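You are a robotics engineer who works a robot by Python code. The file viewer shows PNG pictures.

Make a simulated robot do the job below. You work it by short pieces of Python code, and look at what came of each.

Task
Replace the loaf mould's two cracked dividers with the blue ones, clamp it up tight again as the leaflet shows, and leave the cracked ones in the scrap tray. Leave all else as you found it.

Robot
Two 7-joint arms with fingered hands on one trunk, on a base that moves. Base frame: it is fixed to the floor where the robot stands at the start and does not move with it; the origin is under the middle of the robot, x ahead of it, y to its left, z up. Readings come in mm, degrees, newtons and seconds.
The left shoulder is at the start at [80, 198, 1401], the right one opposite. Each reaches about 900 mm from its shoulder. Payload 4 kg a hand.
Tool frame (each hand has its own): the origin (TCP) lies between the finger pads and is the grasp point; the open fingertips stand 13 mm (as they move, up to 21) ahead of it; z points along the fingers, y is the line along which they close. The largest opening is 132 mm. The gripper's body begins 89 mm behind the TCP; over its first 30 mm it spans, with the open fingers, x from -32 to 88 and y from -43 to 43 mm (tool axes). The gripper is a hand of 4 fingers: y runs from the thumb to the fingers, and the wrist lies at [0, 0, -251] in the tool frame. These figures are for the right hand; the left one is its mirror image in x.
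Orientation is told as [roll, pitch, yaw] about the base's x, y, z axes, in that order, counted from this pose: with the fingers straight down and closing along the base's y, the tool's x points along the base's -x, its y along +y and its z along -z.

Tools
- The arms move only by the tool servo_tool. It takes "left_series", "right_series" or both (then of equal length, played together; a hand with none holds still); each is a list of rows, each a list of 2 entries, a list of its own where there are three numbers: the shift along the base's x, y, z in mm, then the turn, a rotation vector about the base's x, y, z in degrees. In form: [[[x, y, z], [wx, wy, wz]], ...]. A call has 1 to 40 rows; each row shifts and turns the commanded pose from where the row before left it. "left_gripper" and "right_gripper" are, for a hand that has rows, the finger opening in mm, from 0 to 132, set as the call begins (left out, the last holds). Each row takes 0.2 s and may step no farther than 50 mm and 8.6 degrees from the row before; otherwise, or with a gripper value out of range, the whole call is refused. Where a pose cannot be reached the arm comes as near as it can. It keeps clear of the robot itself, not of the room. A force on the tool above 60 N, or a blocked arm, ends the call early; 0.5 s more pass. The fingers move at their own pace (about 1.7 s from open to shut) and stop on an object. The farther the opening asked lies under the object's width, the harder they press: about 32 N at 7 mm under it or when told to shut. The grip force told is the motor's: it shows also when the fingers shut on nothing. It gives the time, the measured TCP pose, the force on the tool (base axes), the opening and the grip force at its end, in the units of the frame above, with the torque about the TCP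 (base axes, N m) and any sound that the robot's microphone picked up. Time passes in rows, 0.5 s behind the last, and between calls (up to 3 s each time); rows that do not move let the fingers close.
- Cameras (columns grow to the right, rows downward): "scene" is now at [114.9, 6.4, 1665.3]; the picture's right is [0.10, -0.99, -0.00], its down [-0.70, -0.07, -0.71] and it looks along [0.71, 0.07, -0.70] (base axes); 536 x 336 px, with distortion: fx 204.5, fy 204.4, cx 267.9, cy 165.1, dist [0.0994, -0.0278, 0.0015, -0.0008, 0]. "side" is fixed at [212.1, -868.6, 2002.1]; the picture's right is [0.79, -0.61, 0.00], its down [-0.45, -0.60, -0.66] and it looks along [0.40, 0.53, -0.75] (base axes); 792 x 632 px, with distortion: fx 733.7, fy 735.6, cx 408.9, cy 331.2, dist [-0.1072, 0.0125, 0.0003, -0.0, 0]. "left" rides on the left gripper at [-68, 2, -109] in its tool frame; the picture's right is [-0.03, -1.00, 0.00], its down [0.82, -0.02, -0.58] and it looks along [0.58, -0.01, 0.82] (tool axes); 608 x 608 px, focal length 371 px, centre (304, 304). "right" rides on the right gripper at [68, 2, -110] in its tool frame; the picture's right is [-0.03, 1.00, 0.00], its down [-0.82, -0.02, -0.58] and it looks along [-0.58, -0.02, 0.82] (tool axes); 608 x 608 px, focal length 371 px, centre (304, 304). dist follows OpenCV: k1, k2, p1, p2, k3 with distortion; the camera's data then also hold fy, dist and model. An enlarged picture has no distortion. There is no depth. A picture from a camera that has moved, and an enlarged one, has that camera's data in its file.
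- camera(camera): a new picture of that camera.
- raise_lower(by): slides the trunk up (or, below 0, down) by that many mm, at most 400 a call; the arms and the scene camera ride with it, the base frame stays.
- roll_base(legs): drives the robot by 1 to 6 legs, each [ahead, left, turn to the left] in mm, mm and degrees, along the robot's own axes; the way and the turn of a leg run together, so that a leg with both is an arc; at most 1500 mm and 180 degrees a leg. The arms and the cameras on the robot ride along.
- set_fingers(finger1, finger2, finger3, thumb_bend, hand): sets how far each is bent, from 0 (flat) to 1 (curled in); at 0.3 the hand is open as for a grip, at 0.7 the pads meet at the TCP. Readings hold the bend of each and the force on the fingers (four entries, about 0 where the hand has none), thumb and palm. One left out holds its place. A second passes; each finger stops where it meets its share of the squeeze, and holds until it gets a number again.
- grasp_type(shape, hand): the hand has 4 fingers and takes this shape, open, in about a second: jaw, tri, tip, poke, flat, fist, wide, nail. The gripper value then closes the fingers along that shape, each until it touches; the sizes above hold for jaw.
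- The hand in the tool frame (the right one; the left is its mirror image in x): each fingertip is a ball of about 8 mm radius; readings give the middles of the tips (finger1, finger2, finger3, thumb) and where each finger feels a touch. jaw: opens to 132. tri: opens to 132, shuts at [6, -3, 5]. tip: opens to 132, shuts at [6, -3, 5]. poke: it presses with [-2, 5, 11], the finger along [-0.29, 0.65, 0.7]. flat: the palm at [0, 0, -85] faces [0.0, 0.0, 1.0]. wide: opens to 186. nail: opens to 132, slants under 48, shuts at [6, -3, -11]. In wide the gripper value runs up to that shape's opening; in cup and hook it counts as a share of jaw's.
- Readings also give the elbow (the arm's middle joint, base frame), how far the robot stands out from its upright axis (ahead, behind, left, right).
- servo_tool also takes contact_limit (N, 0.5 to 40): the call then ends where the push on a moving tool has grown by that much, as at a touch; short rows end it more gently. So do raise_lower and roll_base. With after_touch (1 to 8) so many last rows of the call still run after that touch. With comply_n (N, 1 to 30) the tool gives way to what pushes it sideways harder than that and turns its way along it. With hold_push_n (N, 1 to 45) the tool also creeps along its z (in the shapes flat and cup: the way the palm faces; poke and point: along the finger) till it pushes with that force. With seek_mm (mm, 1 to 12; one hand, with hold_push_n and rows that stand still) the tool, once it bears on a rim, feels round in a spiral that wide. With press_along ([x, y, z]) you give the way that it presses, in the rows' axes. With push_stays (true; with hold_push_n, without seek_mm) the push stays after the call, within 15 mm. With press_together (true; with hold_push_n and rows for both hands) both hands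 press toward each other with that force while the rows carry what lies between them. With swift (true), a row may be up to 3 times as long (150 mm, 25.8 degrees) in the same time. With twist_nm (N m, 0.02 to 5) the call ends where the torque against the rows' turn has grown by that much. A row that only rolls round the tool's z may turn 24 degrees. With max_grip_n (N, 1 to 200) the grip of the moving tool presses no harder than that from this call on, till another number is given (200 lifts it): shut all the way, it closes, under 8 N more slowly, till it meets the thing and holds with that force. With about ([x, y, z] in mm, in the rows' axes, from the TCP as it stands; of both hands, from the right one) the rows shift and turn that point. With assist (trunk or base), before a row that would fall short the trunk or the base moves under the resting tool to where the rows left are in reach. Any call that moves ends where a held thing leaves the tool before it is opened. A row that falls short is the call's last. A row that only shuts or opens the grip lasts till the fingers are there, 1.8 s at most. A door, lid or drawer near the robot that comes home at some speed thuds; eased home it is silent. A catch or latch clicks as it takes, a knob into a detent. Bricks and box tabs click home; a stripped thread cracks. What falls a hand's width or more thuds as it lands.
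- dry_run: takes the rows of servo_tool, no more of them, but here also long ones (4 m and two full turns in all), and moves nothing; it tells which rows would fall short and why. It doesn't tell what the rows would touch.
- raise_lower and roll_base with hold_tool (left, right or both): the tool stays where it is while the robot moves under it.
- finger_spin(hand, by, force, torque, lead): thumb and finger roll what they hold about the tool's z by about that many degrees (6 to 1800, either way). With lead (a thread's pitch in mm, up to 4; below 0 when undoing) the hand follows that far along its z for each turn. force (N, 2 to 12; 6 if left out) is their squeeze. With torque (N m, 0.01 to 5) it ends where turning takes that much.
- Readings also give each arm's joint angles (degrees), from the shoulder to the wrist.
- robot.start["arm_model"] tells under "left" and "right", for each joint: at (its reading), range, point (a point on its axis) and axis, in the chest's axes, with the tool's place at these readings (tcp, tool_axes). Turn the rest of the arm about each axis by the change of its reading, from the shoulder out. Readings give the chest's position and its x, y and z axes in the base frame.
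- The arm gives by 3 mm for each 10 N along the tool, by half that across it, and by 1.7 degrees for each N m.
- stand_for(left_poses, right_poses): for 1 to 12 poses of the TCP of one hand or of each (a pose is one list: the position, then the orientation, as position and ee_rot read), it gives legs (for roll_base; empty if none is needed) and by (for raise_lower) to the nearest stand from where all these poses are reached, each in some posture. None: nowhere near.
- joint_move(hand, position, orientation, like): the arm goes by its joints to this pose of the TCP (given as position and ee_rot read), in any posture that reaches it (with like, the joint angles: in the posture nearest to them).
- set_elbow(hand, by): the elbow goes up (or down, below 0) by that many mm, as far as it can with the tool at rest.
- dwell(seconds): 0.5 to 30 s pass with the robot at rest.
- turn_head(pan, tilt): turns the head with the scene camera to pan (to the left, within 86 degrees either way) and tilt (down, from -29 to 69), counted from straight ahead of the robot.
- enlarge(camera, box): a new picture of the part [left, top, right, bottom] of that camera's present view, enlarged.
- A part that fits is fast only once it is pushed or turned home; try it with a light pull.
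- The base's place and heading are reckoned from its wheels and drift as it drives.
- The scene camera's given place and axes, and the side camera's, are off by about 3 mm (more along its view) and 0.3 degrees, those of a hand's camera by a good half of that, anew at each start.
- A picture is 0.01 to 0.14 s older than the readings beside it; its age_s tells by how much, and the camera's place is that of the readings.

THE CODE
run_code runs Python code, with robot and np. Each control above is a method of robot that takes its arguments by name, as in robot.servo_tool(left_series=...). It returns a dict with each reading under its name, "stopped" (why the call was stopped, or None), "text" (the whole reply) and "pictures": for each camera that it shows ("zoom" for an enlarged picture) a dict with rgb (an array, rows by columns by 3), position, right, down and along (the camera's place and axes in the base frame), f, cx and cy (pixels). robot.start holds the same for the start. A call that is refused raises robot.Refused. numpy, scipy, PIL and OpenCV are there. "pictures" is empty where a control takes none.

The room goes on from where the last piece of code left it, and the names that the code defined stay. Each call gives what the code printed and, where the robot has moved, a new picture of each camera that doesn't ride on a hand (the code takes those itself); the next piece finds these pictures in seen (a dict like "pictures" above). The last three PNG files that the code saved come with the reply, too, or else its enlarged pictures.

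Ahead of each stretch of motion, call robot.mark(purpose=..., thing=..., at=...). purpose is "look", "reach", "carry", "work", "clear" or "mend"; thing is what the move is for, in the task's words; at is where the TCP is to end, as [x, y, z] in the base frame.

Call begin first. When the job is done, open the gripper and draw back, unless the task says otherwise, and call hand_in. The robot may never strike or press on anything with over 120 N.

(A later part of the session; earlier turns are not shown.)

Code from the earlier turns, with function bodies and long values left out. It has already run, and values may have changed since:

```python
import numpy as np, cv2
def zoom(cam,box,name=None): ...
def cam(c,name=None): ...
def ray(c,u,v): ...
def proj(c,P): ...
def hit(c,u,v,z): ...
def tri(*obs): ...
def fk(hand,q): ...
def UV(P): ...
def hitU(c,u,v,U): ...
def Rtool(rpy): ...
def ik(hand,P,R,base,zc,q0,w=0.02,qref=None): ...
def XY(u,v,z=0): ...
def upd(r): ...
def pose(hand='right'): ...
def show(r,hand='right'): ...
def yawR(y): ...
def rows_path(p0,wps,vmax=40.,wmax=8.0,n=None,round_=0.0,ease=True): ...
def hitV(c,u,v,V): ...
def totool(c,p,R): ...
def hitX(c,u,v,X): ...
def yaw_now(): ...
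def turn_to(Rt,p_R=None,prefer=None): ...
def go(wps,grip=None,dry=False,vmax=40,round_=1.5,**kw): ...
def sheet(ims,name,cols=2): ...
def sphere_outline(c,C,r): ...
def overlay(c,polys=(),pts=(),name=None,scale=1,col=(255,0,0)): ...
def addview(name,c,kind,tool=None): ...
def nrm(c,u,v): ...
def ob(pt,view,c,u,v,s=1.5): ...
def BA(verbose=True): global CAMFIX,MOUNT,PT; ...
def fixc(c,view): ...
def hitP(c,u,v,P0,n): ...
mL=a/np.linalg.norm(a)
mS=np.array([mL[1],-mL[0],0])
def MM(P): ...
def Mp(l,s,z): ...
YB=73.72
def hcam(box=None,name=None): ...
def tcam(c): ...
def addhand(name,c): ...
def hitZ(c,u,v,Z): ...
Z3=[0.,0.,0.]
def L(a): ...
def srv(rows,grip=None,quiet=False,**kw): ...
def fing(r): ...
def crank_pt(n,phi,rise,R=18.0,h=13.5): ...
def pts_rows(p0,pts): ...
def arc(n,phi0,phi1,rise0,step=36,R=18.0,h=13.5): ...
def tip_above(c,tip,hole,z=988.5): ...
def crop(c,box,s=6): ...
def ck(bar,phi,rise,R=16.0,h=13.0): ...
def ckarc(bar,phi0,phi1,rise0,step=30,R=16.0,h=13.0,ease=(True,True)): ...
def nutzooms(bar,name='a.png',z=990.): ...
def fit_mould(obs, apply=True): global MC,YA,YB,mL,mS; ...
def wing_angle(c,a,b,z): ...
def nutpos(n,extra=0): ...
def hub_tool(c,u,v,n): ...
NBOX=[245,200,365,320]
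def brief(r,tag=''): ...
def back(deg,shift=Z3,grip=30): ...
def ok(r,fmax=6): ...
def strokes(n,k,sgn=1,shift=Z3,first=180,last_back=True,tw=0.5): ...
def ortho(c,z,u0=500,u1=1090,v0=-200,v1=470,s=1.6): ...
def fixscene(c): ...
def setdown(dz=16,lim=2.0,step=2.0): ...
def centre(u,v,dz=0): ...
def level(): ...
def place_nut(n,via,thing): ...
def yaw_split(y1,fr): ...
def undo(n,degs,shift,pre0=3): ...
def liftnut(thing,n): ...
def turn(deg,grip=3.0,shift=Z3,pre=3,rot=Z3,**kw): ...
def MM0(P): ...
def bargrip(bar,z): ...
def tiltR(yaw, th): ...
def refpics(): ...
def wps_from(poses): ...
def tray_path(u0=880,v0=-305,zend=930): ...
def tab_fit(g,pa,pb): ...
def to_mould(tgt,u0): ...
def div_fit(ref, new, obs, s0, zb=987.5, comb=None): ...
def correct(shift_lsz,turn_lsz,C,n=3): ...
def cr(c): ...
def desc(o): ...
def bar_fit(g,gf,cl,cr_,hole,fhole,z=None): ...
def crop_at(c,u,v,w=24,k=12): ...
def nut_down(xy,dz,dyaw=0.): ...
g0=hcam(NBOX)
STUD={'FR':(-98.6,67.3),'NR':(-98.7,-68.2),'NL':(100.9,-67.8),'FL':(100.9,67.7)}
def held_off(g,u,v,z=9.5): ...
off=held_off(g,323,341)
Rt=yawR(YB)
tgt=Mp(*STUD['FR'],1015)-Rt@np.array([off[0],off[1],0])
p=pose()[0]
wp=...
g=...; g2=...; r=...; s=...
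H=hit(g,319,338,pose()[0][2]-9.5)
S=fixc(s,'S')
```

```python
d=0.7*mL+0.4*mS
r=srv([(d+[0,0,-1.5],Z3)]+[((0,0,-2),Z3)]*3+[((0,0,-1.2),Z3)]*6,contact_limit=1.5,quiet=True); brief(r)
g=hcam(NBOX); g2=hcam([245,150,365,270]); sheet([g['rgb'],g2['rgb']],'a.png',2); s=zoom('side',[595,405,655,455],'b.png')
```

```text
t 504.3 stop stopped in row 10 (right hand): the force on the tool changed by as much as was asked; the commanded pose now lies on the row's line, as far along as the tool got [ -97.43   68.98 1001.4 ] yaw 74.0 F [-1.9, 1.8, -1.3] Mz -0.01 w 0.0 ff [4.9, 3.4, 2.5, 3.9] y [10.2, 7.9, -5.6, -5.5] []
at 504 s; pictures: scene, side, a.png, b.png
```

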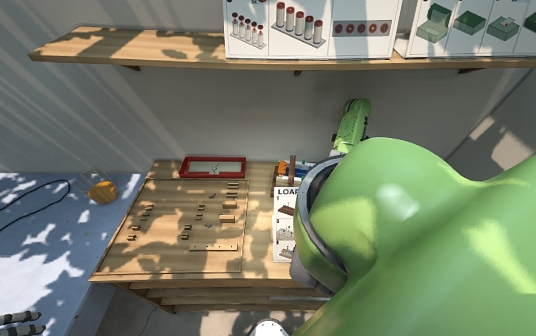

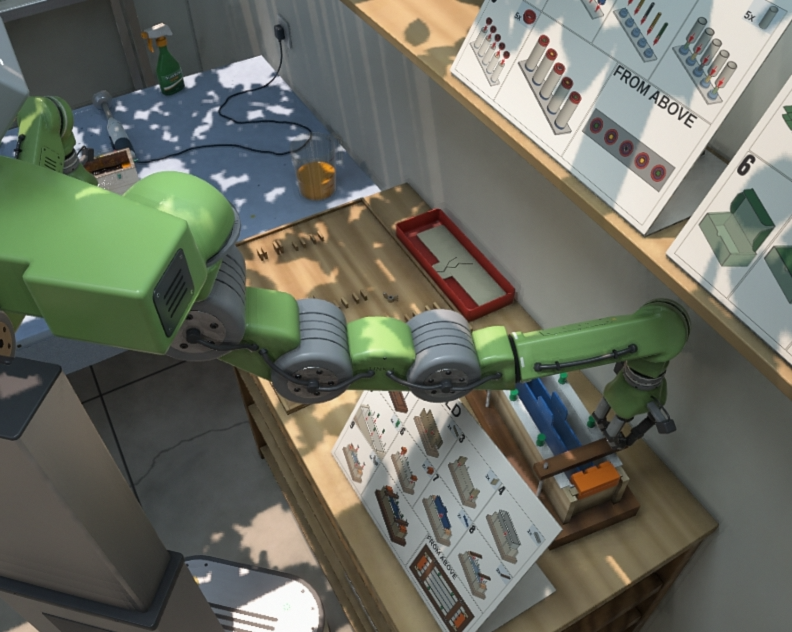

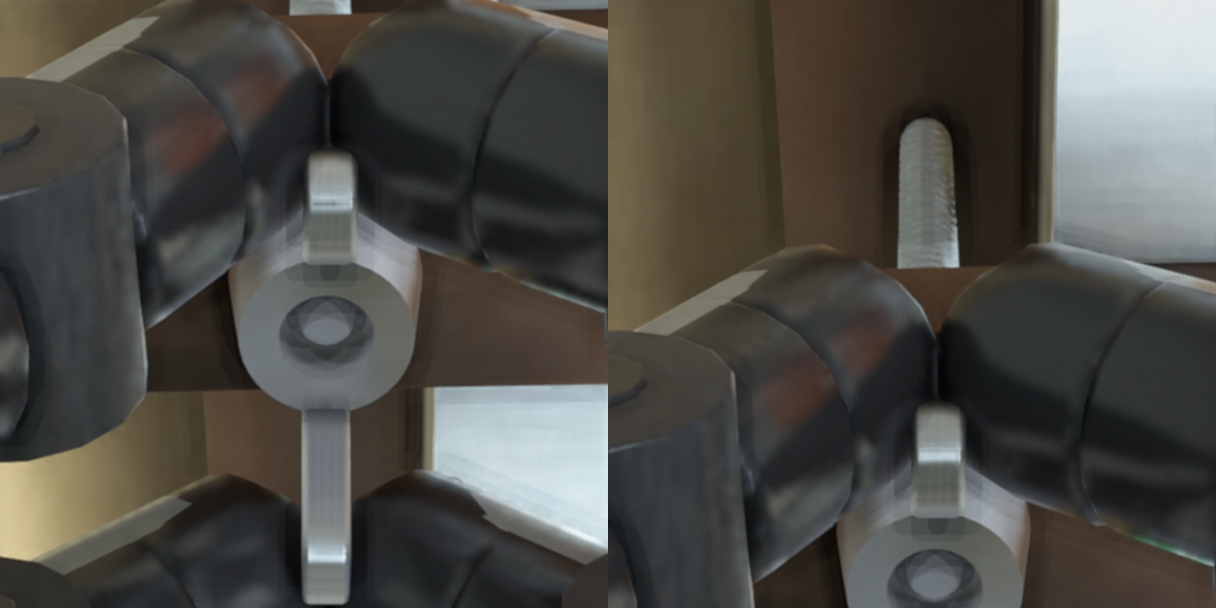

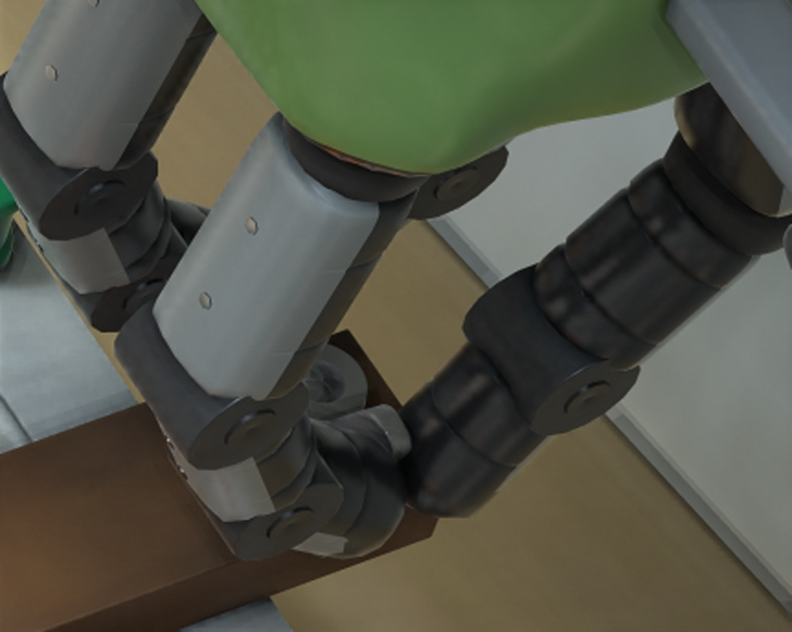

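```python
DHUB=12.48
def hub_fit(g,uL,uR,v,tip=None):
    T=tcam(g); zs=np.linspace(-5,40,451)
    w=[np.linalg.norm(hitZ(T,uL,v,z)-hitZ(T,uR,v,z)) for z in zs]; z=float(np.interp(DHUB,w,zs))
    H=hitZ(T,(uL+uR)/2,v,z); out='hub %s'%H
    if tip is not None:
        o,d=ray(T,*tip); t=((H-o)[:2]@d[:2])/(d[:2]@d[:2]); out+=' tip above hub %.2f'%(z-(o+d*t)[2])
    print(out); return H
H=hub_fit(g,237.5,416,337,(325,324))
robot.mark(purpose='work',thing='wing nut (far right)',at=L(Mp(*STUD['FR'],999.5)))
R=pose()[1]; sh=R@np.array([0.7,1.7,0])
r=turn(-180,grip=3.0,shift=sh,pre=2,max_grip_n=10)
g=hcam(NBOX,'a.png')
```

```text
hub [0.93 1.84 7.38] tip above hub -1.86
turn t 506.8 stop None [ -99.1    67.89 1001.5 ] yaw -106.2 F [-2.4, 2.0, -1.3] Mz 0.06 w 2.0 ff [0.0, 0.4, 0.5, 3.0] y [9.0, 8.9, -7.6, -7.6] []
at 507 s; pictures: scene, side, a.png
```

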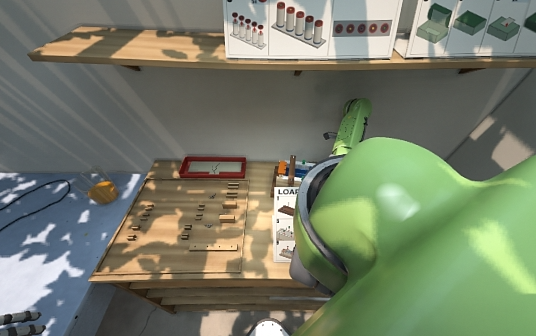

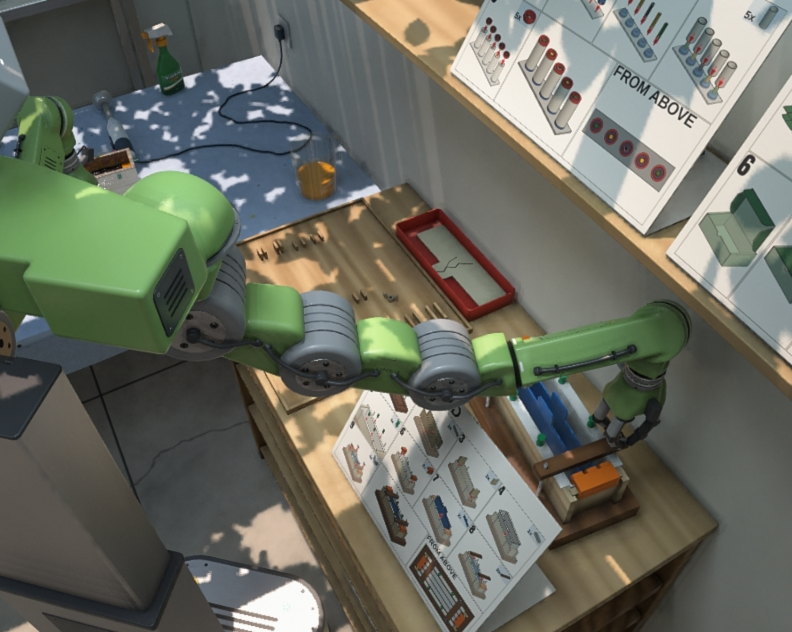

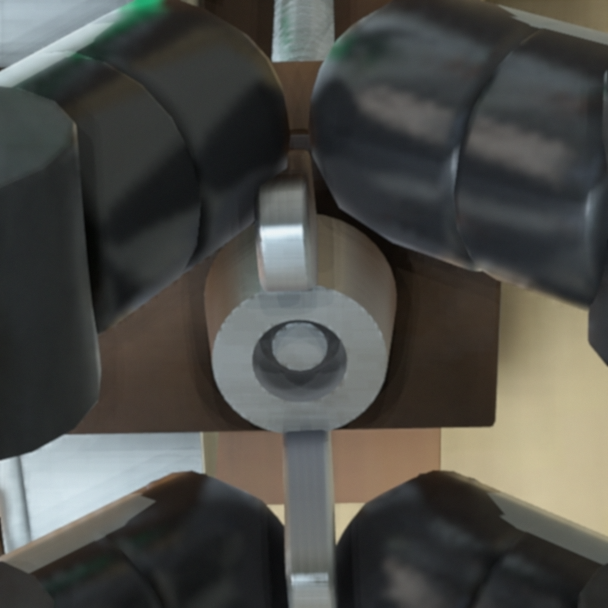

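```python
H=hub_fit(g,212,388.5,359.5,(299.5,346))
ZB2=[280,245,330,295]
gz=hcam(ZB2,'a.png')
print(r['right_moment'],r['right_ft_force'])
```

```text
hub [-1.05 -0.06  7.75] tip above hub -1.91
[0.0, 0.0, 0.06] [-2.4, 2.0, -1.3]
at 507 s; pictures: a.png
```

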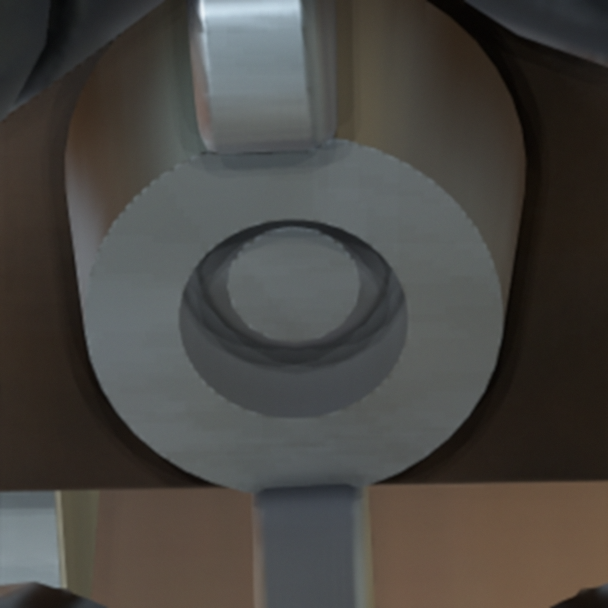

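```python
def stroke(shift=Z3,deg=180,bk=180,tw=0.2):
    r=back(bk,shift=np.array(shift,float))
    if not ok(r): return r
    return turn(-deg,grip=3.0,twist_nm=tw)
R=pose()[1]; ims=[]
r=stroke(R@np.array([-0.6,0,0])+[0,0,-0.2]); g=hcam(NBOX); ims.append(g['rgb'])
if ok(r):
    r=stroke((0,0,-0.5)); g1=hcam(NBOX); ims.append(g1['rgb'])
sheet(ims,'a.png',2)
```

```text
back t 509.8 stop None [ -99.4    67.57 1000.6 ] yaw 74.1 F [-0.3, -0.3, 0.4] Mz 0.02 w 30.5 ff [0.1, 0.0, 0.1, 0.1] y [23.6, 23.1, -22.6, -22.9] []
turn t 513.5 stop None [ -99.73   67.87 1000.1 ] yaw -106.1 F [-0.3, -0.1, -1.1] Mz 0.0 w 3.4 ff [0.1, 1.2, 0.0, 1.3] y [9.7, 8.4, -10.1, -9.0] []
back t 516.5 stop None [-100.06   67.44  999.6 ] yaw 74.3 F [-0.2, 0.3, -0.6] Mz -0.02 w 30.6 ff [0.1, 0.1, 0.1, 0.0] y [23.0, 23.7, -22.5, -22.9] []
turn t 520.4 stop None [ -99.55   67.4  1000.1 ] yaw -106.2 F [-0.2, 3.1, -0.3] Mz 0.04 w 3.7 ff [3.4, 4.5, 3.4, 5.3] y [6.2, 7.8, -7.7, -8.8] []
at 520 s; pictures: scene, side, a.png
```

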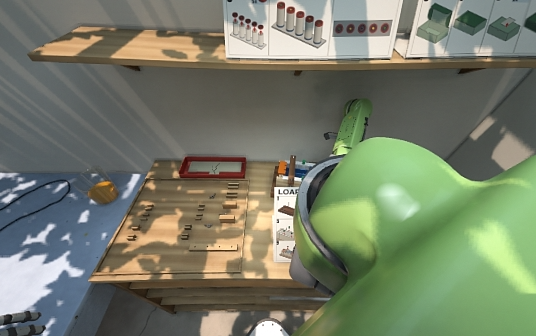

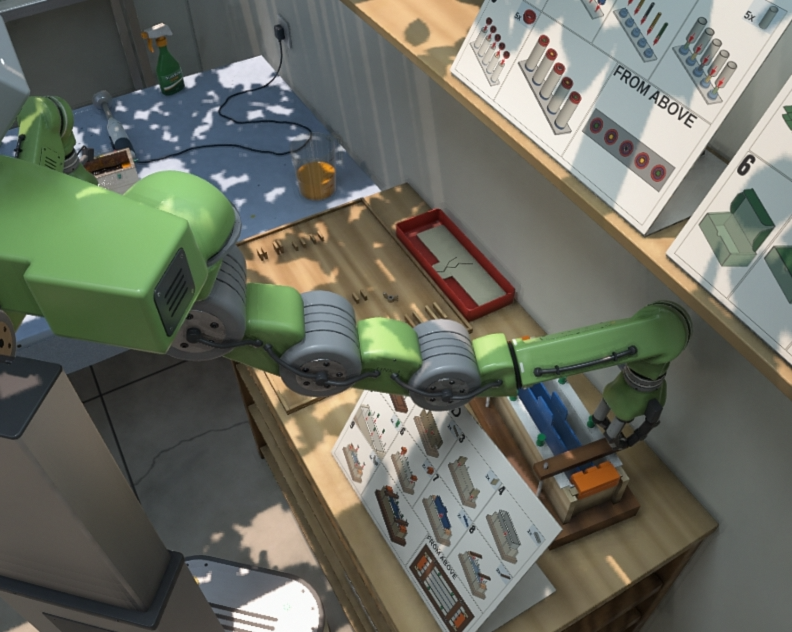

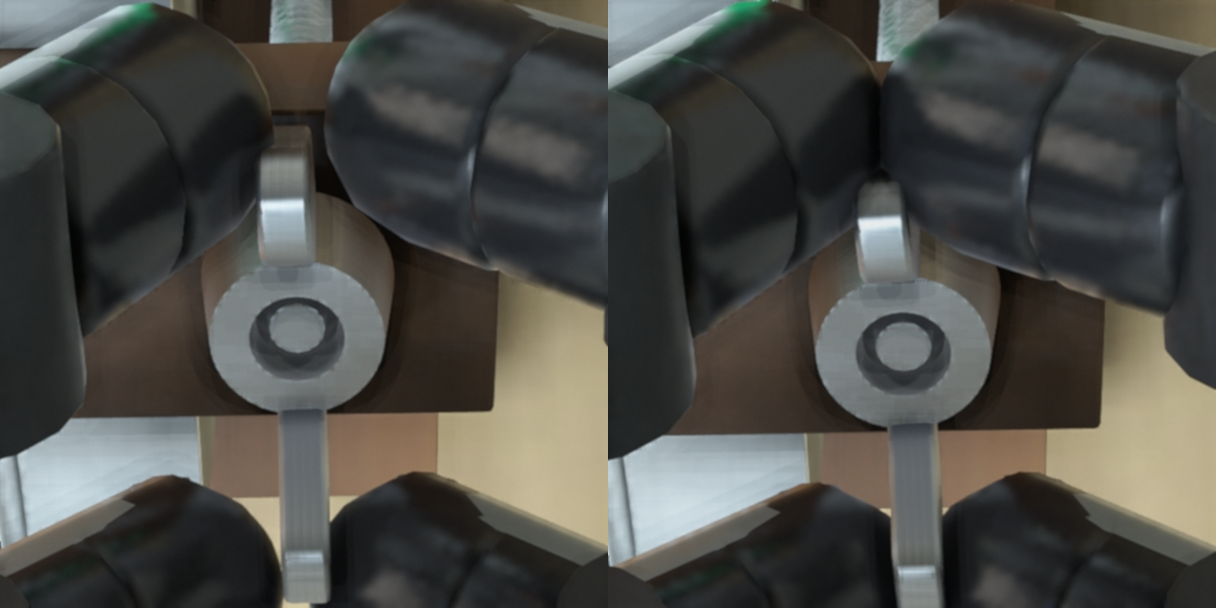

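```python
hub_fit(g,208.5,386,337.5,(297,328)); H=hub_fit(g1,207,385,353.5,(295.5,347))
ims=[]; R=pose()[1]
for i in range(3):
    r=stroke(np.array([0,0,-0.4])+(R@np.array([-0.2,-0.2,0]) if i==0 else 0)); g=hcam(NBOX); ims.append(g['rgb'])
    if not ok(r): break
sheet(ims,'a.png',3)
```

```text
hub [ 0.59 -0.23  7.99] tip above hub -1.36
hub [-0.14 -0.33  7.02] tip above hub -0.91
back t 523.9 stop None [-101.39   68.24  999.9 ] yaw 74.0 F [-0.7, 0.2, 0.1] Mz 0.01 w 30.2 ff [0.0, 0.0, 0.1, 0.1] y [23.0, 23.2, -23.2, -22.5] []
turn t 527.6 stop None [-97.08  68.77 998.5 ] yaw -106.1 F [1.1, 3.3, 0.5] Mz 0.02 w 3.9 ff [4.2, 7.4, 6.0, 6.6] y [4.1, 8.0, -6.3, -8.0] []
back t 531.1 stop None [-100.8    67.76 1000.4 ] yaw 74.0 F [-0.3, 0.7, 0.3] Mz 0.05 w 29.8 ff [0.1, 0.0, 0.1, 0.0] y [22.0, 23.3, -21.5, -23.4] []
turn t 535.1 stop None [-100.46   67.14 1000.2 ] yaw -106.4 F [-2.5, 2.8, -0.4] Mz 0.01 w 3.7 ff [0.2, 1.2, 1.5, 3.5] y [7.6, 10.5, -6.3, -9.5] []
back t 538.6 stop None [-99.72  67.55 998.5 ] yaw 74.1 F [-0.1, 0.4, -0.3] Mz -0.01 w 28.5 ff [0.0, 0.0, 0.0, 0.0] y [21.6, 23.1, -23.0, -21.8] []
turn t 542.6 stop None [-97.27  68.83 997.3 ] yaw -106.0 F [2.1, 4.0, 0.2] Mz 0.04 w 5.4 ff [5.1, 7.8, 6.1, 7.6] y [3.7, 8.0, -7.1, -7.3] []
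at 543 s; pictures: scene, side, a.png
```

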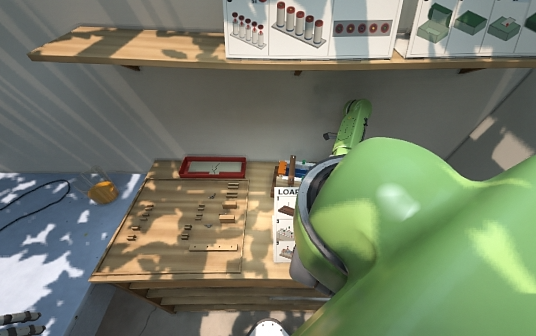

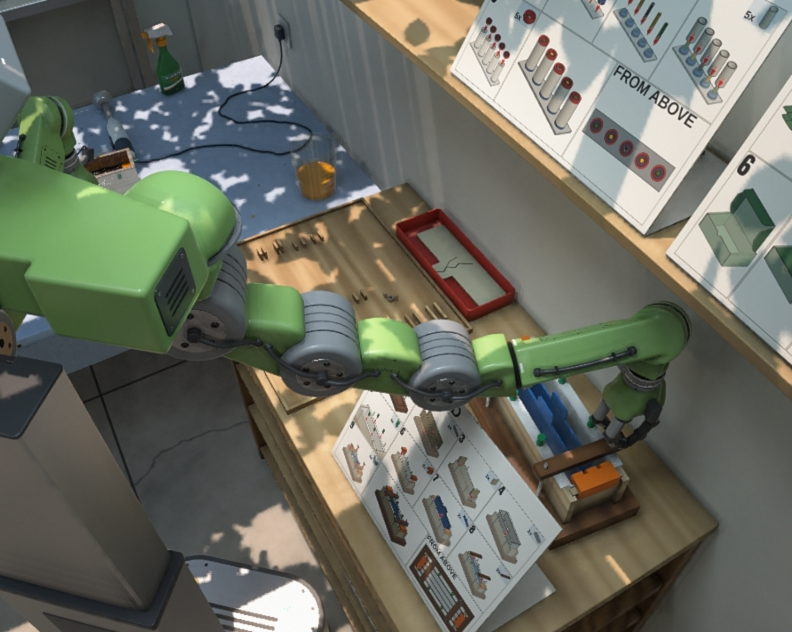

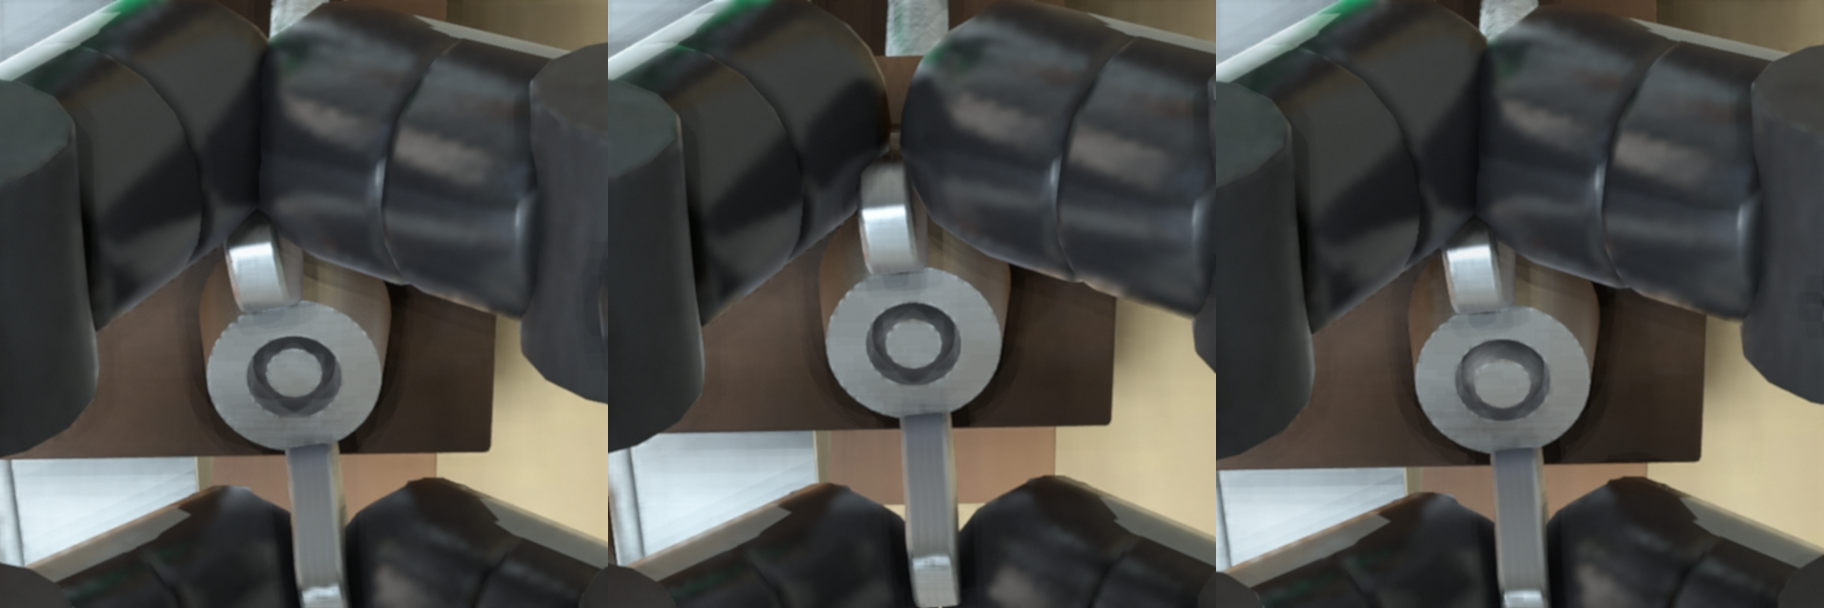

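```python
def wing_ang(g,p1,p2,z):
    T=tcam(g); d=hitZ(T,*p1,z)-hitZ(T,*p2,z); a=-np.degrees(np.arctan2(d[1],d[0])); print('wings ccw of hand by',round(a,1),'len',np.linalg.norm(d).round(1)); return a
H=hub_fit(g,199,375,380,(287,383))
wing_ang(g,(254,263),(308,598),H[2]-8.5)
wing_ang(g1,(272,232),(310,580),-1)
gz=hcam([255,215,355,345],'a.png')
```

```text
hub [-2.4  -1.03  7.23] tip above hub 0.41
wings ccw of hand by 6.0 len 26.8
wings ccw of hand by 3.7 len 27.3
at 543 s; pictures: a.png
```

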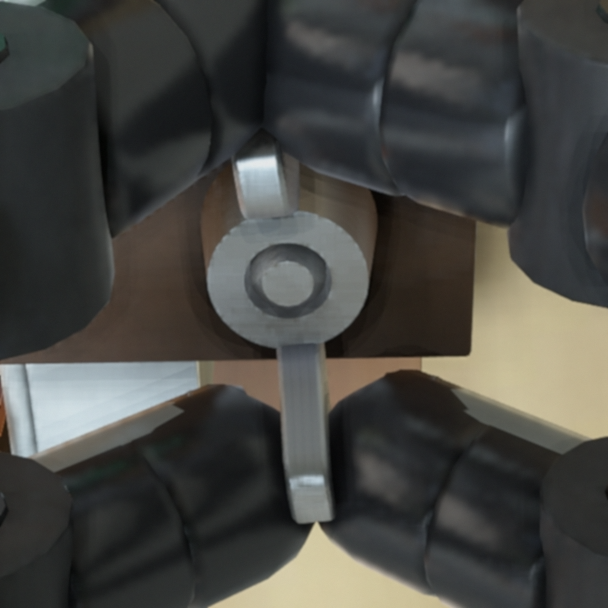

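```python
r=back(186,shift=np.array([0,0,0.3])); g=hcam(NBOX,'a.png')
```

```text
back t 546.5 stop None [-100.22   69.05  998.6 ] yaw 80.3 F [0.3, 0.4, 0.2] Mz -0.03 w 31.4 ff [0.0, 0.0, 0.1, 0.0] y [23.0, 22.4, -23.9, -22.9] []
at 547 s; pictures: scene, side, a.png
```

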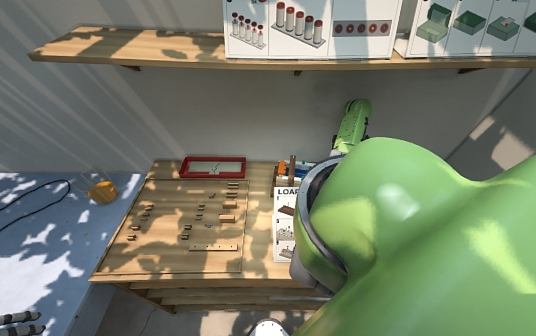

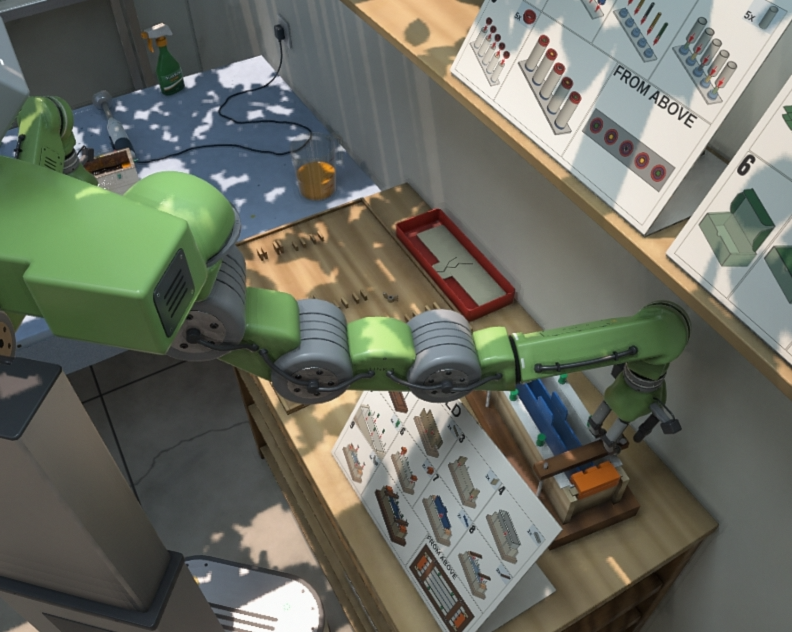

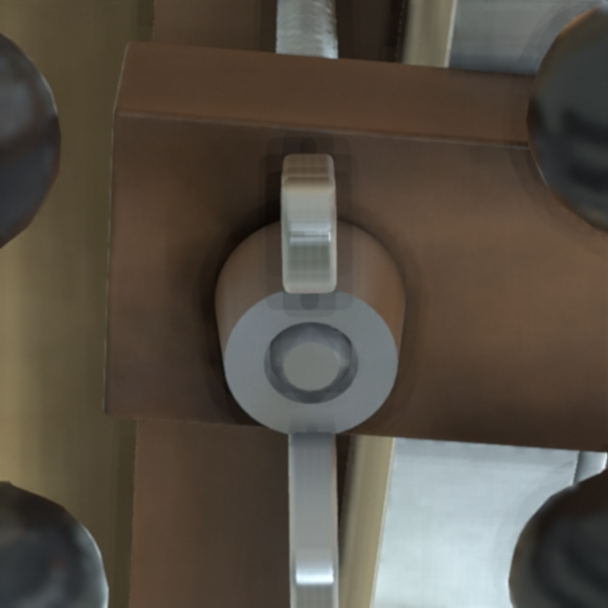

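```python
H=hub_fit(g,224,398,362,(311,364.5)); wing_ang(g,(308,235),(314,580),H[2]-8.5)
R=pose()[1]
r=turn(-186,grip=4.0,shift=R@np.array([-0.8,0.45,0]),twist_nm=0.15); g=hcam(NBOX,'a.png')
```

```text
hub [-2.19  0.68  9.31] tip above hub 0.35
wings ccw of hand by -0.4 len 27.5
turn t 550.2 stop None [-98.38  67.48 999.6 ] yaw -106.3 F [1.5, 0.9, 0.0] Mz 0.04 w 6.2 ff [4.9, 5.8, 4.6, 5.5] y [5.3, 7.7, -6.9, -8.6] []
at 550 s; pictures: scene, side, a.png
```

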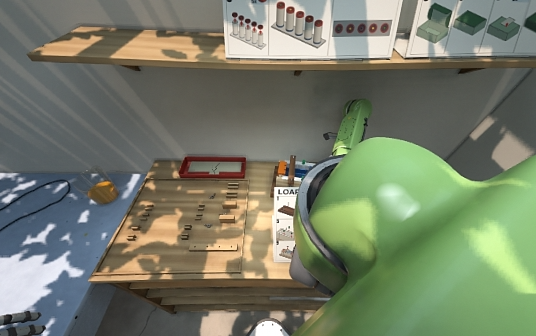

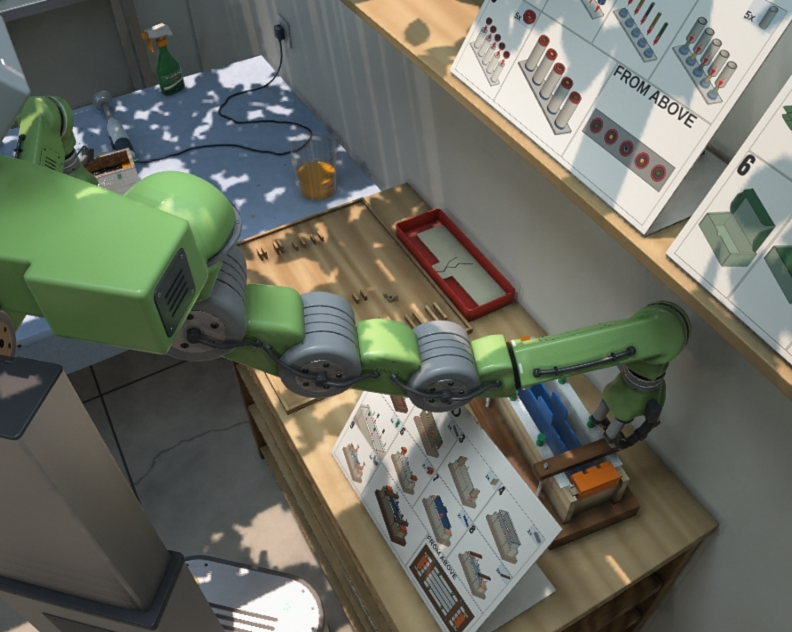

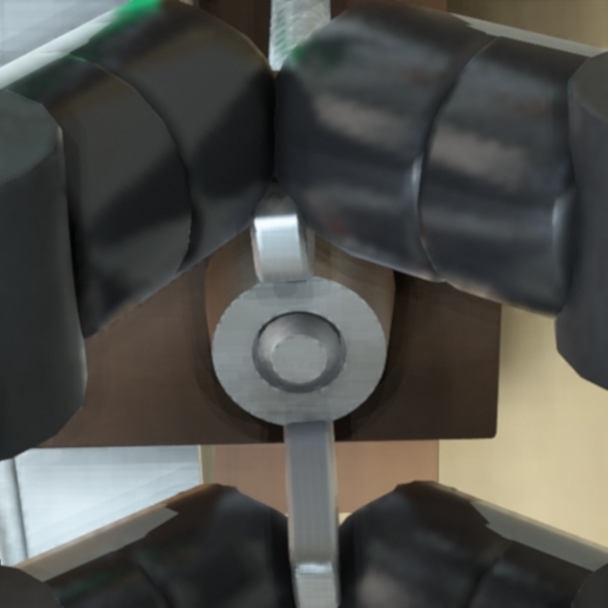

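```python
H=hub_fit(g,212,387,351.5,(298,358)); wing_ang(g,(277,232),(316,575),H[2]-8.5)
r=back(184,shift=np.array([0,0,-0.3])); g0=hcam(NBOX)
r=turn(-140,grip=4.0,twist_nm=0.1); g=hcam(NBOX); sheet([g0['rgb'],g['rgb']],'a.png',2)
```

```text
hub [-1.16 -0.12  9.07] tip above hub 0.92
wings ccw of hand by 4.0 len 27.3
back t 553.7 stop None [-100.81   67.35  999.  ] yaw 78.0 F [-0.1, -0.6, 0.5] Mz 0.01 w 30.0 ff [0.1, 0.0, 0.1, 0.1] y [22.6, 23.3, -23.0, -22.4] []
turn t 557.8 stop None [-99.    67.14 998.  ] yaw -61.9 F [0.3, 0.6, 0.4] Mz 0.03 w 4.1 ff [5.8, 7.2, 5.8, 6.5] y [7.1, 7.3, -7.0, -7.1] []
at 558 s; pictures: scene, side, a.png
```

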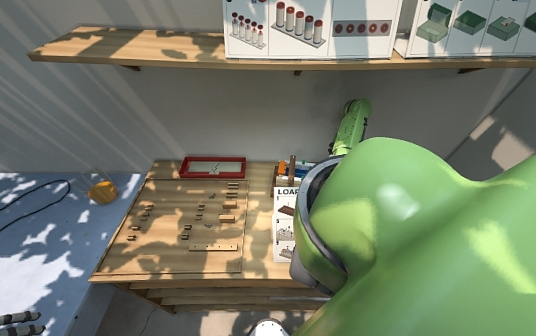

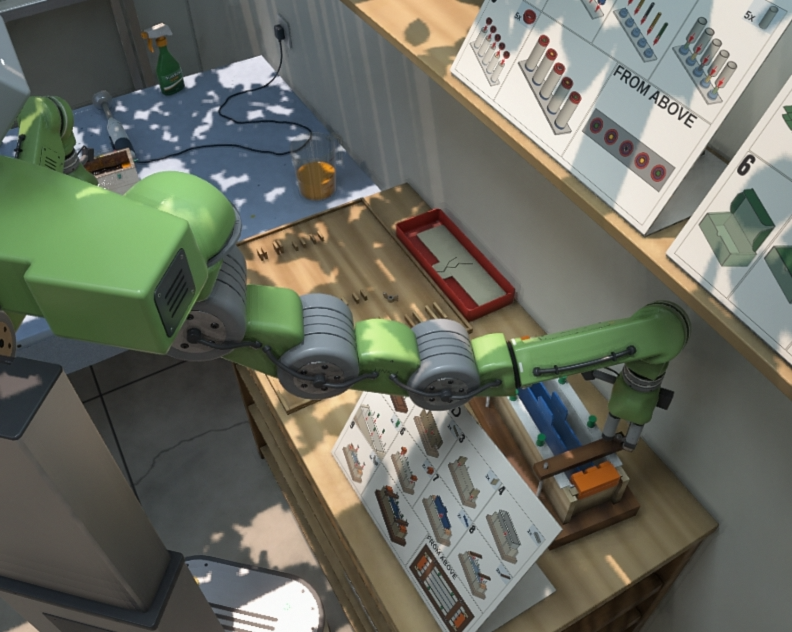

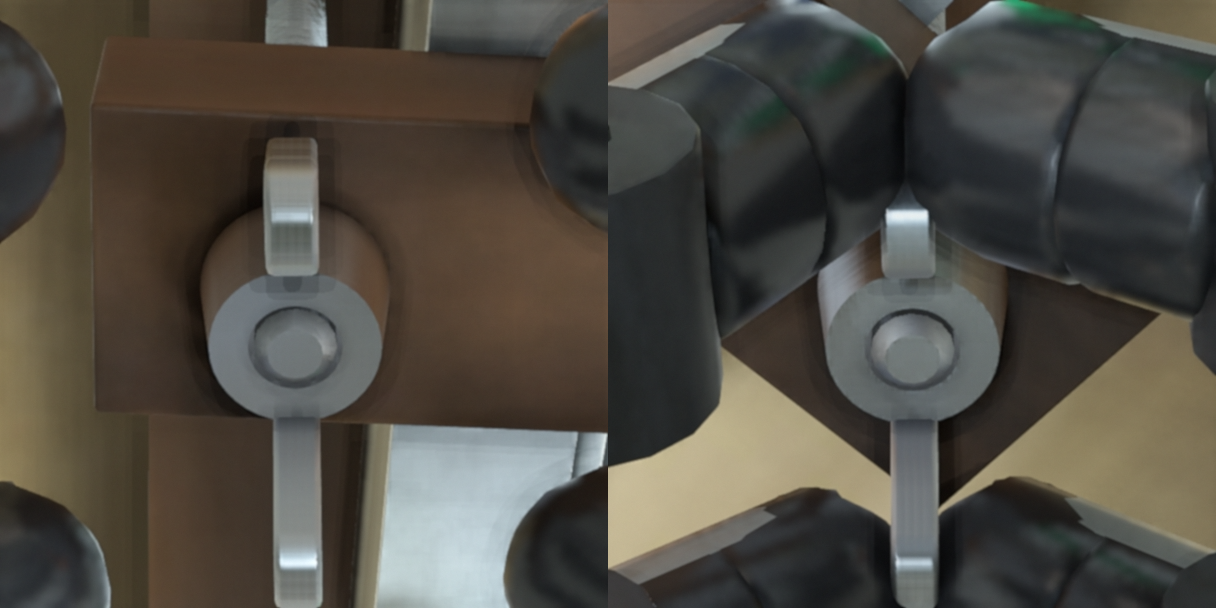

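```python
r=srv([(Z3,(0,0,-5))]*12,quiet=True,twist_nm=0.12); brief(r); g=hcam(NBOX,'a.png')
```

```text
t 560.7 stop None [-98.81  67.08 999.9 ] yaw -122.0 F [1.2, 0.1, 0.2] Mz 0.03 w 5.2 ff [0.4, 2.2, 0.2, 1.3] y [9.4, 9.7, -7.7, -8.6] []
at 561 s; pictures: scene, side, a.png
```

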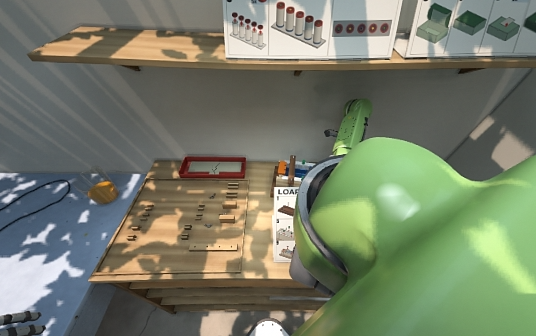

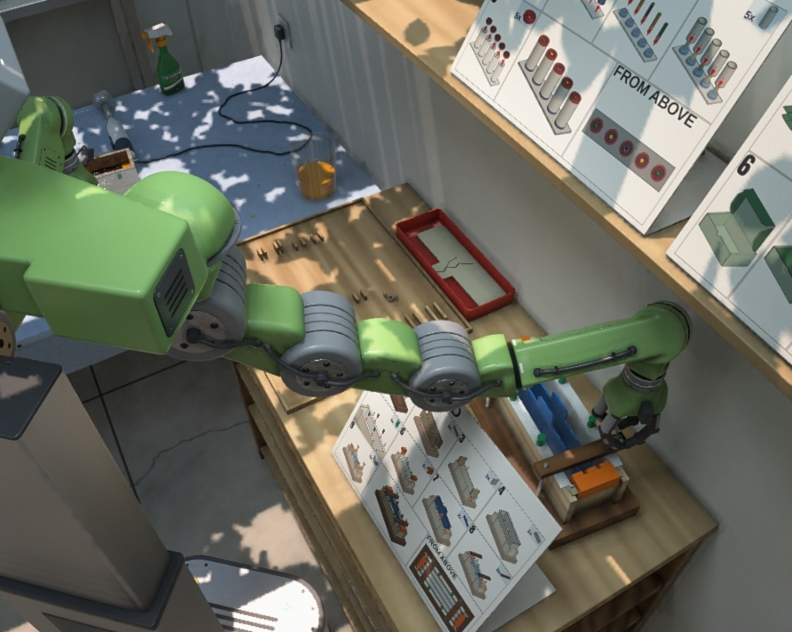

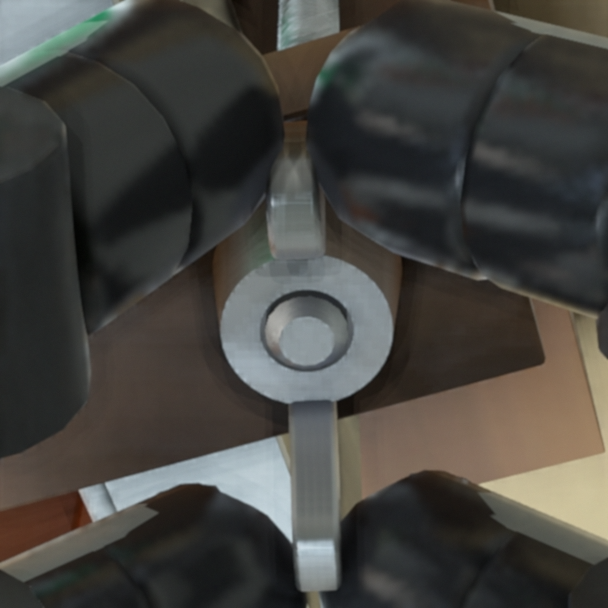

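```python
H=hub_fit(g,220.5,393.5,329.5,(307,340)); print(r['right_joint angles'],r.get("right joints allow a turn about the tool's z of"))
r=srv([(Z3,(0,0,-5.2))]*5,quiet=True,twist_nm=0.12); brief(r); g=hcam(NBOX,'a.png'); print(r['right_joint angles'])
```

```text
hub [-0.66  0.43 11.34] tip above hub 1.52
[70.5, 51.0, 2.4, 47.5, 135.5, 126.3, 137.3] [30.0, -320.0]
 t 562.2 stop None [-99.94  66.78 998.7 ] yaw -148.0 F [0.9, -0.1, 0.1] Mz 0.03 w 5.3 ff [2.3, 4.3, 2.1, 4.0] y [8.0, 7.8, -7.3, -7.2] []
[70.5, 51.7, 0.9, 48.5, 135.3, 126.6, 163.1]
at 562 s; pictures: scene, side, a.png
```

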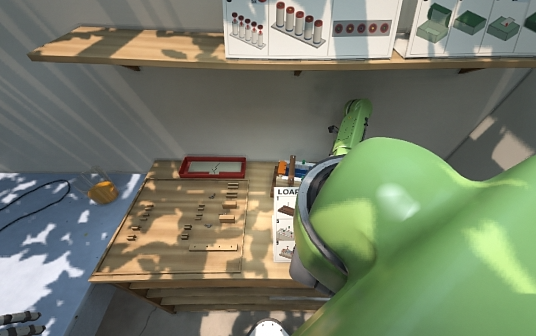

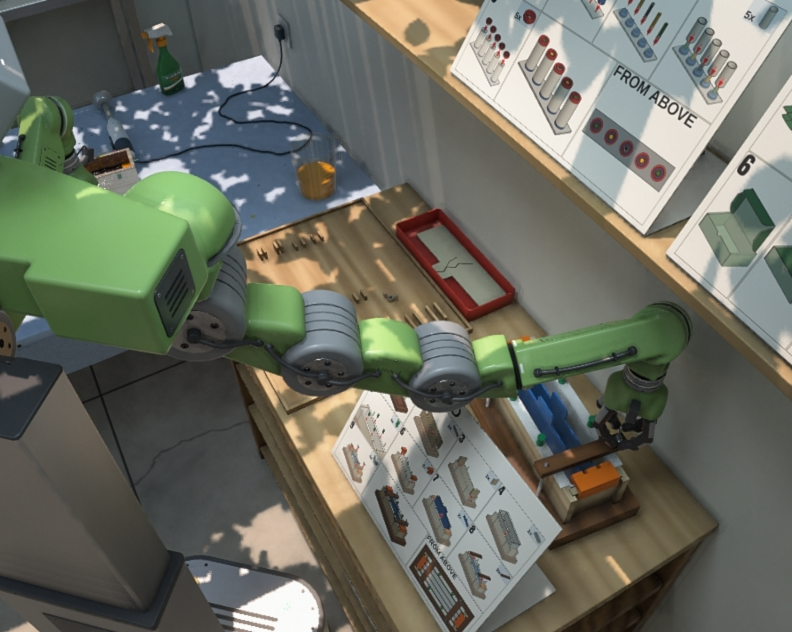

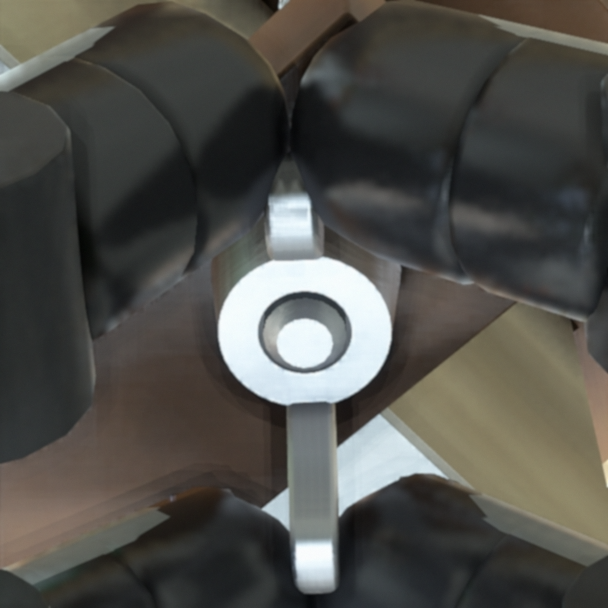

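```python
H=hub_fit(g,218,392,330,(305,342.5))
r=back(182); g=hcam(NBOX,'a.png'); s=zoom('side',[600,420,640,452],'b.png')
```

```text
hub [-0.3   0.29 10.63] tip above hub 1.80
back t 565.7 stop None [-99.5   66.14 999.8 ] yaw 34.2 F [0.2, 0.2, -0.2] Mz -0.02 w 29.6 ff [0.0, 0.0, 0.0, 0.0] y [22.5, 22.2, -22.3, -22.9] []
at 566 s; pictures: scene, side, a.png, b.png
```

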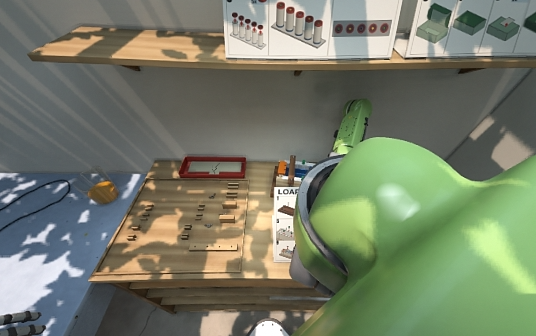

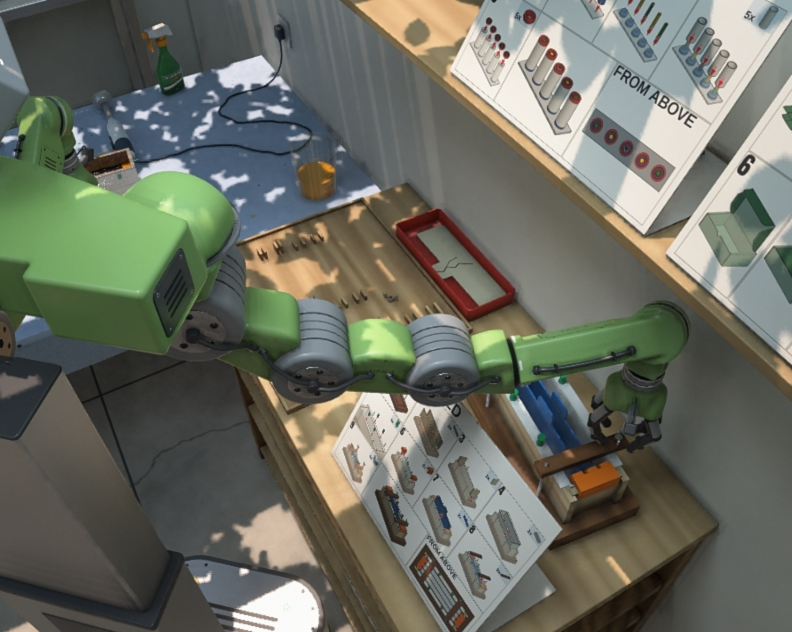

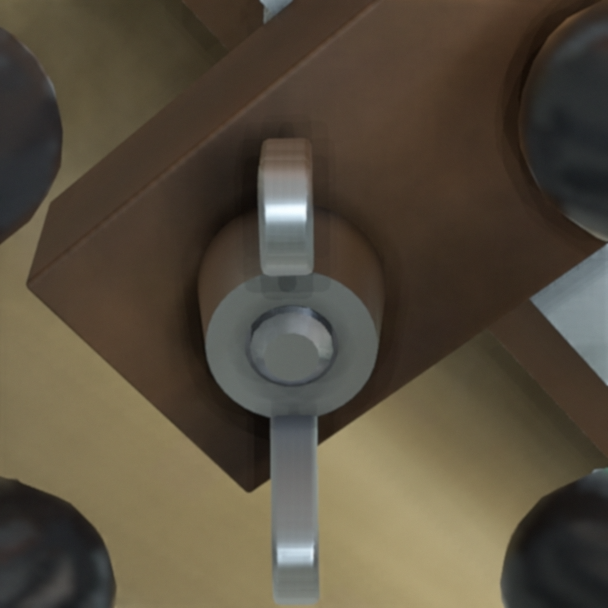

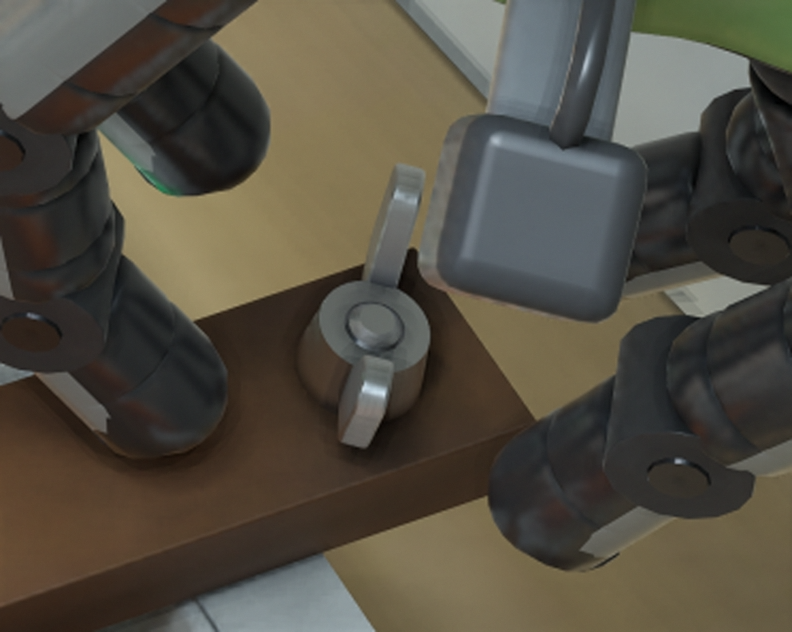

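```python
H=hub_fit(g,205.5,379,345,(291.5,356.5)); R=pose()[1]
r=srv([(R@np.array([0,-0.5,0]),Z3),(Z3,Z3),(Z3,Z3)]+[(Z3,(0,0,-8))]*20,grip=4.0,quiet=True,twist_nm=0.12); brief(r); g=hcam(NBOX,'a.png'); print(r['right_joint angles'])
```

```text
hub [-1.35 -0.65 10.34] tip above hub 1.64
 t 572.4 stop None [-100.07   67.03  999.3 ] yaw -126.2 F [0.4, -1.6, -1.1] Mz 0.03 w 3.8 ff [0.0, 1.5, 0.2, 1.0] y [9.9, 7.4, -9.2, -7.7] []
[70.5, 50.6, 2.8, 47.8, 135.6, 126.0, 141.7]
at 573 s; pictures: scene, side, a.png
```

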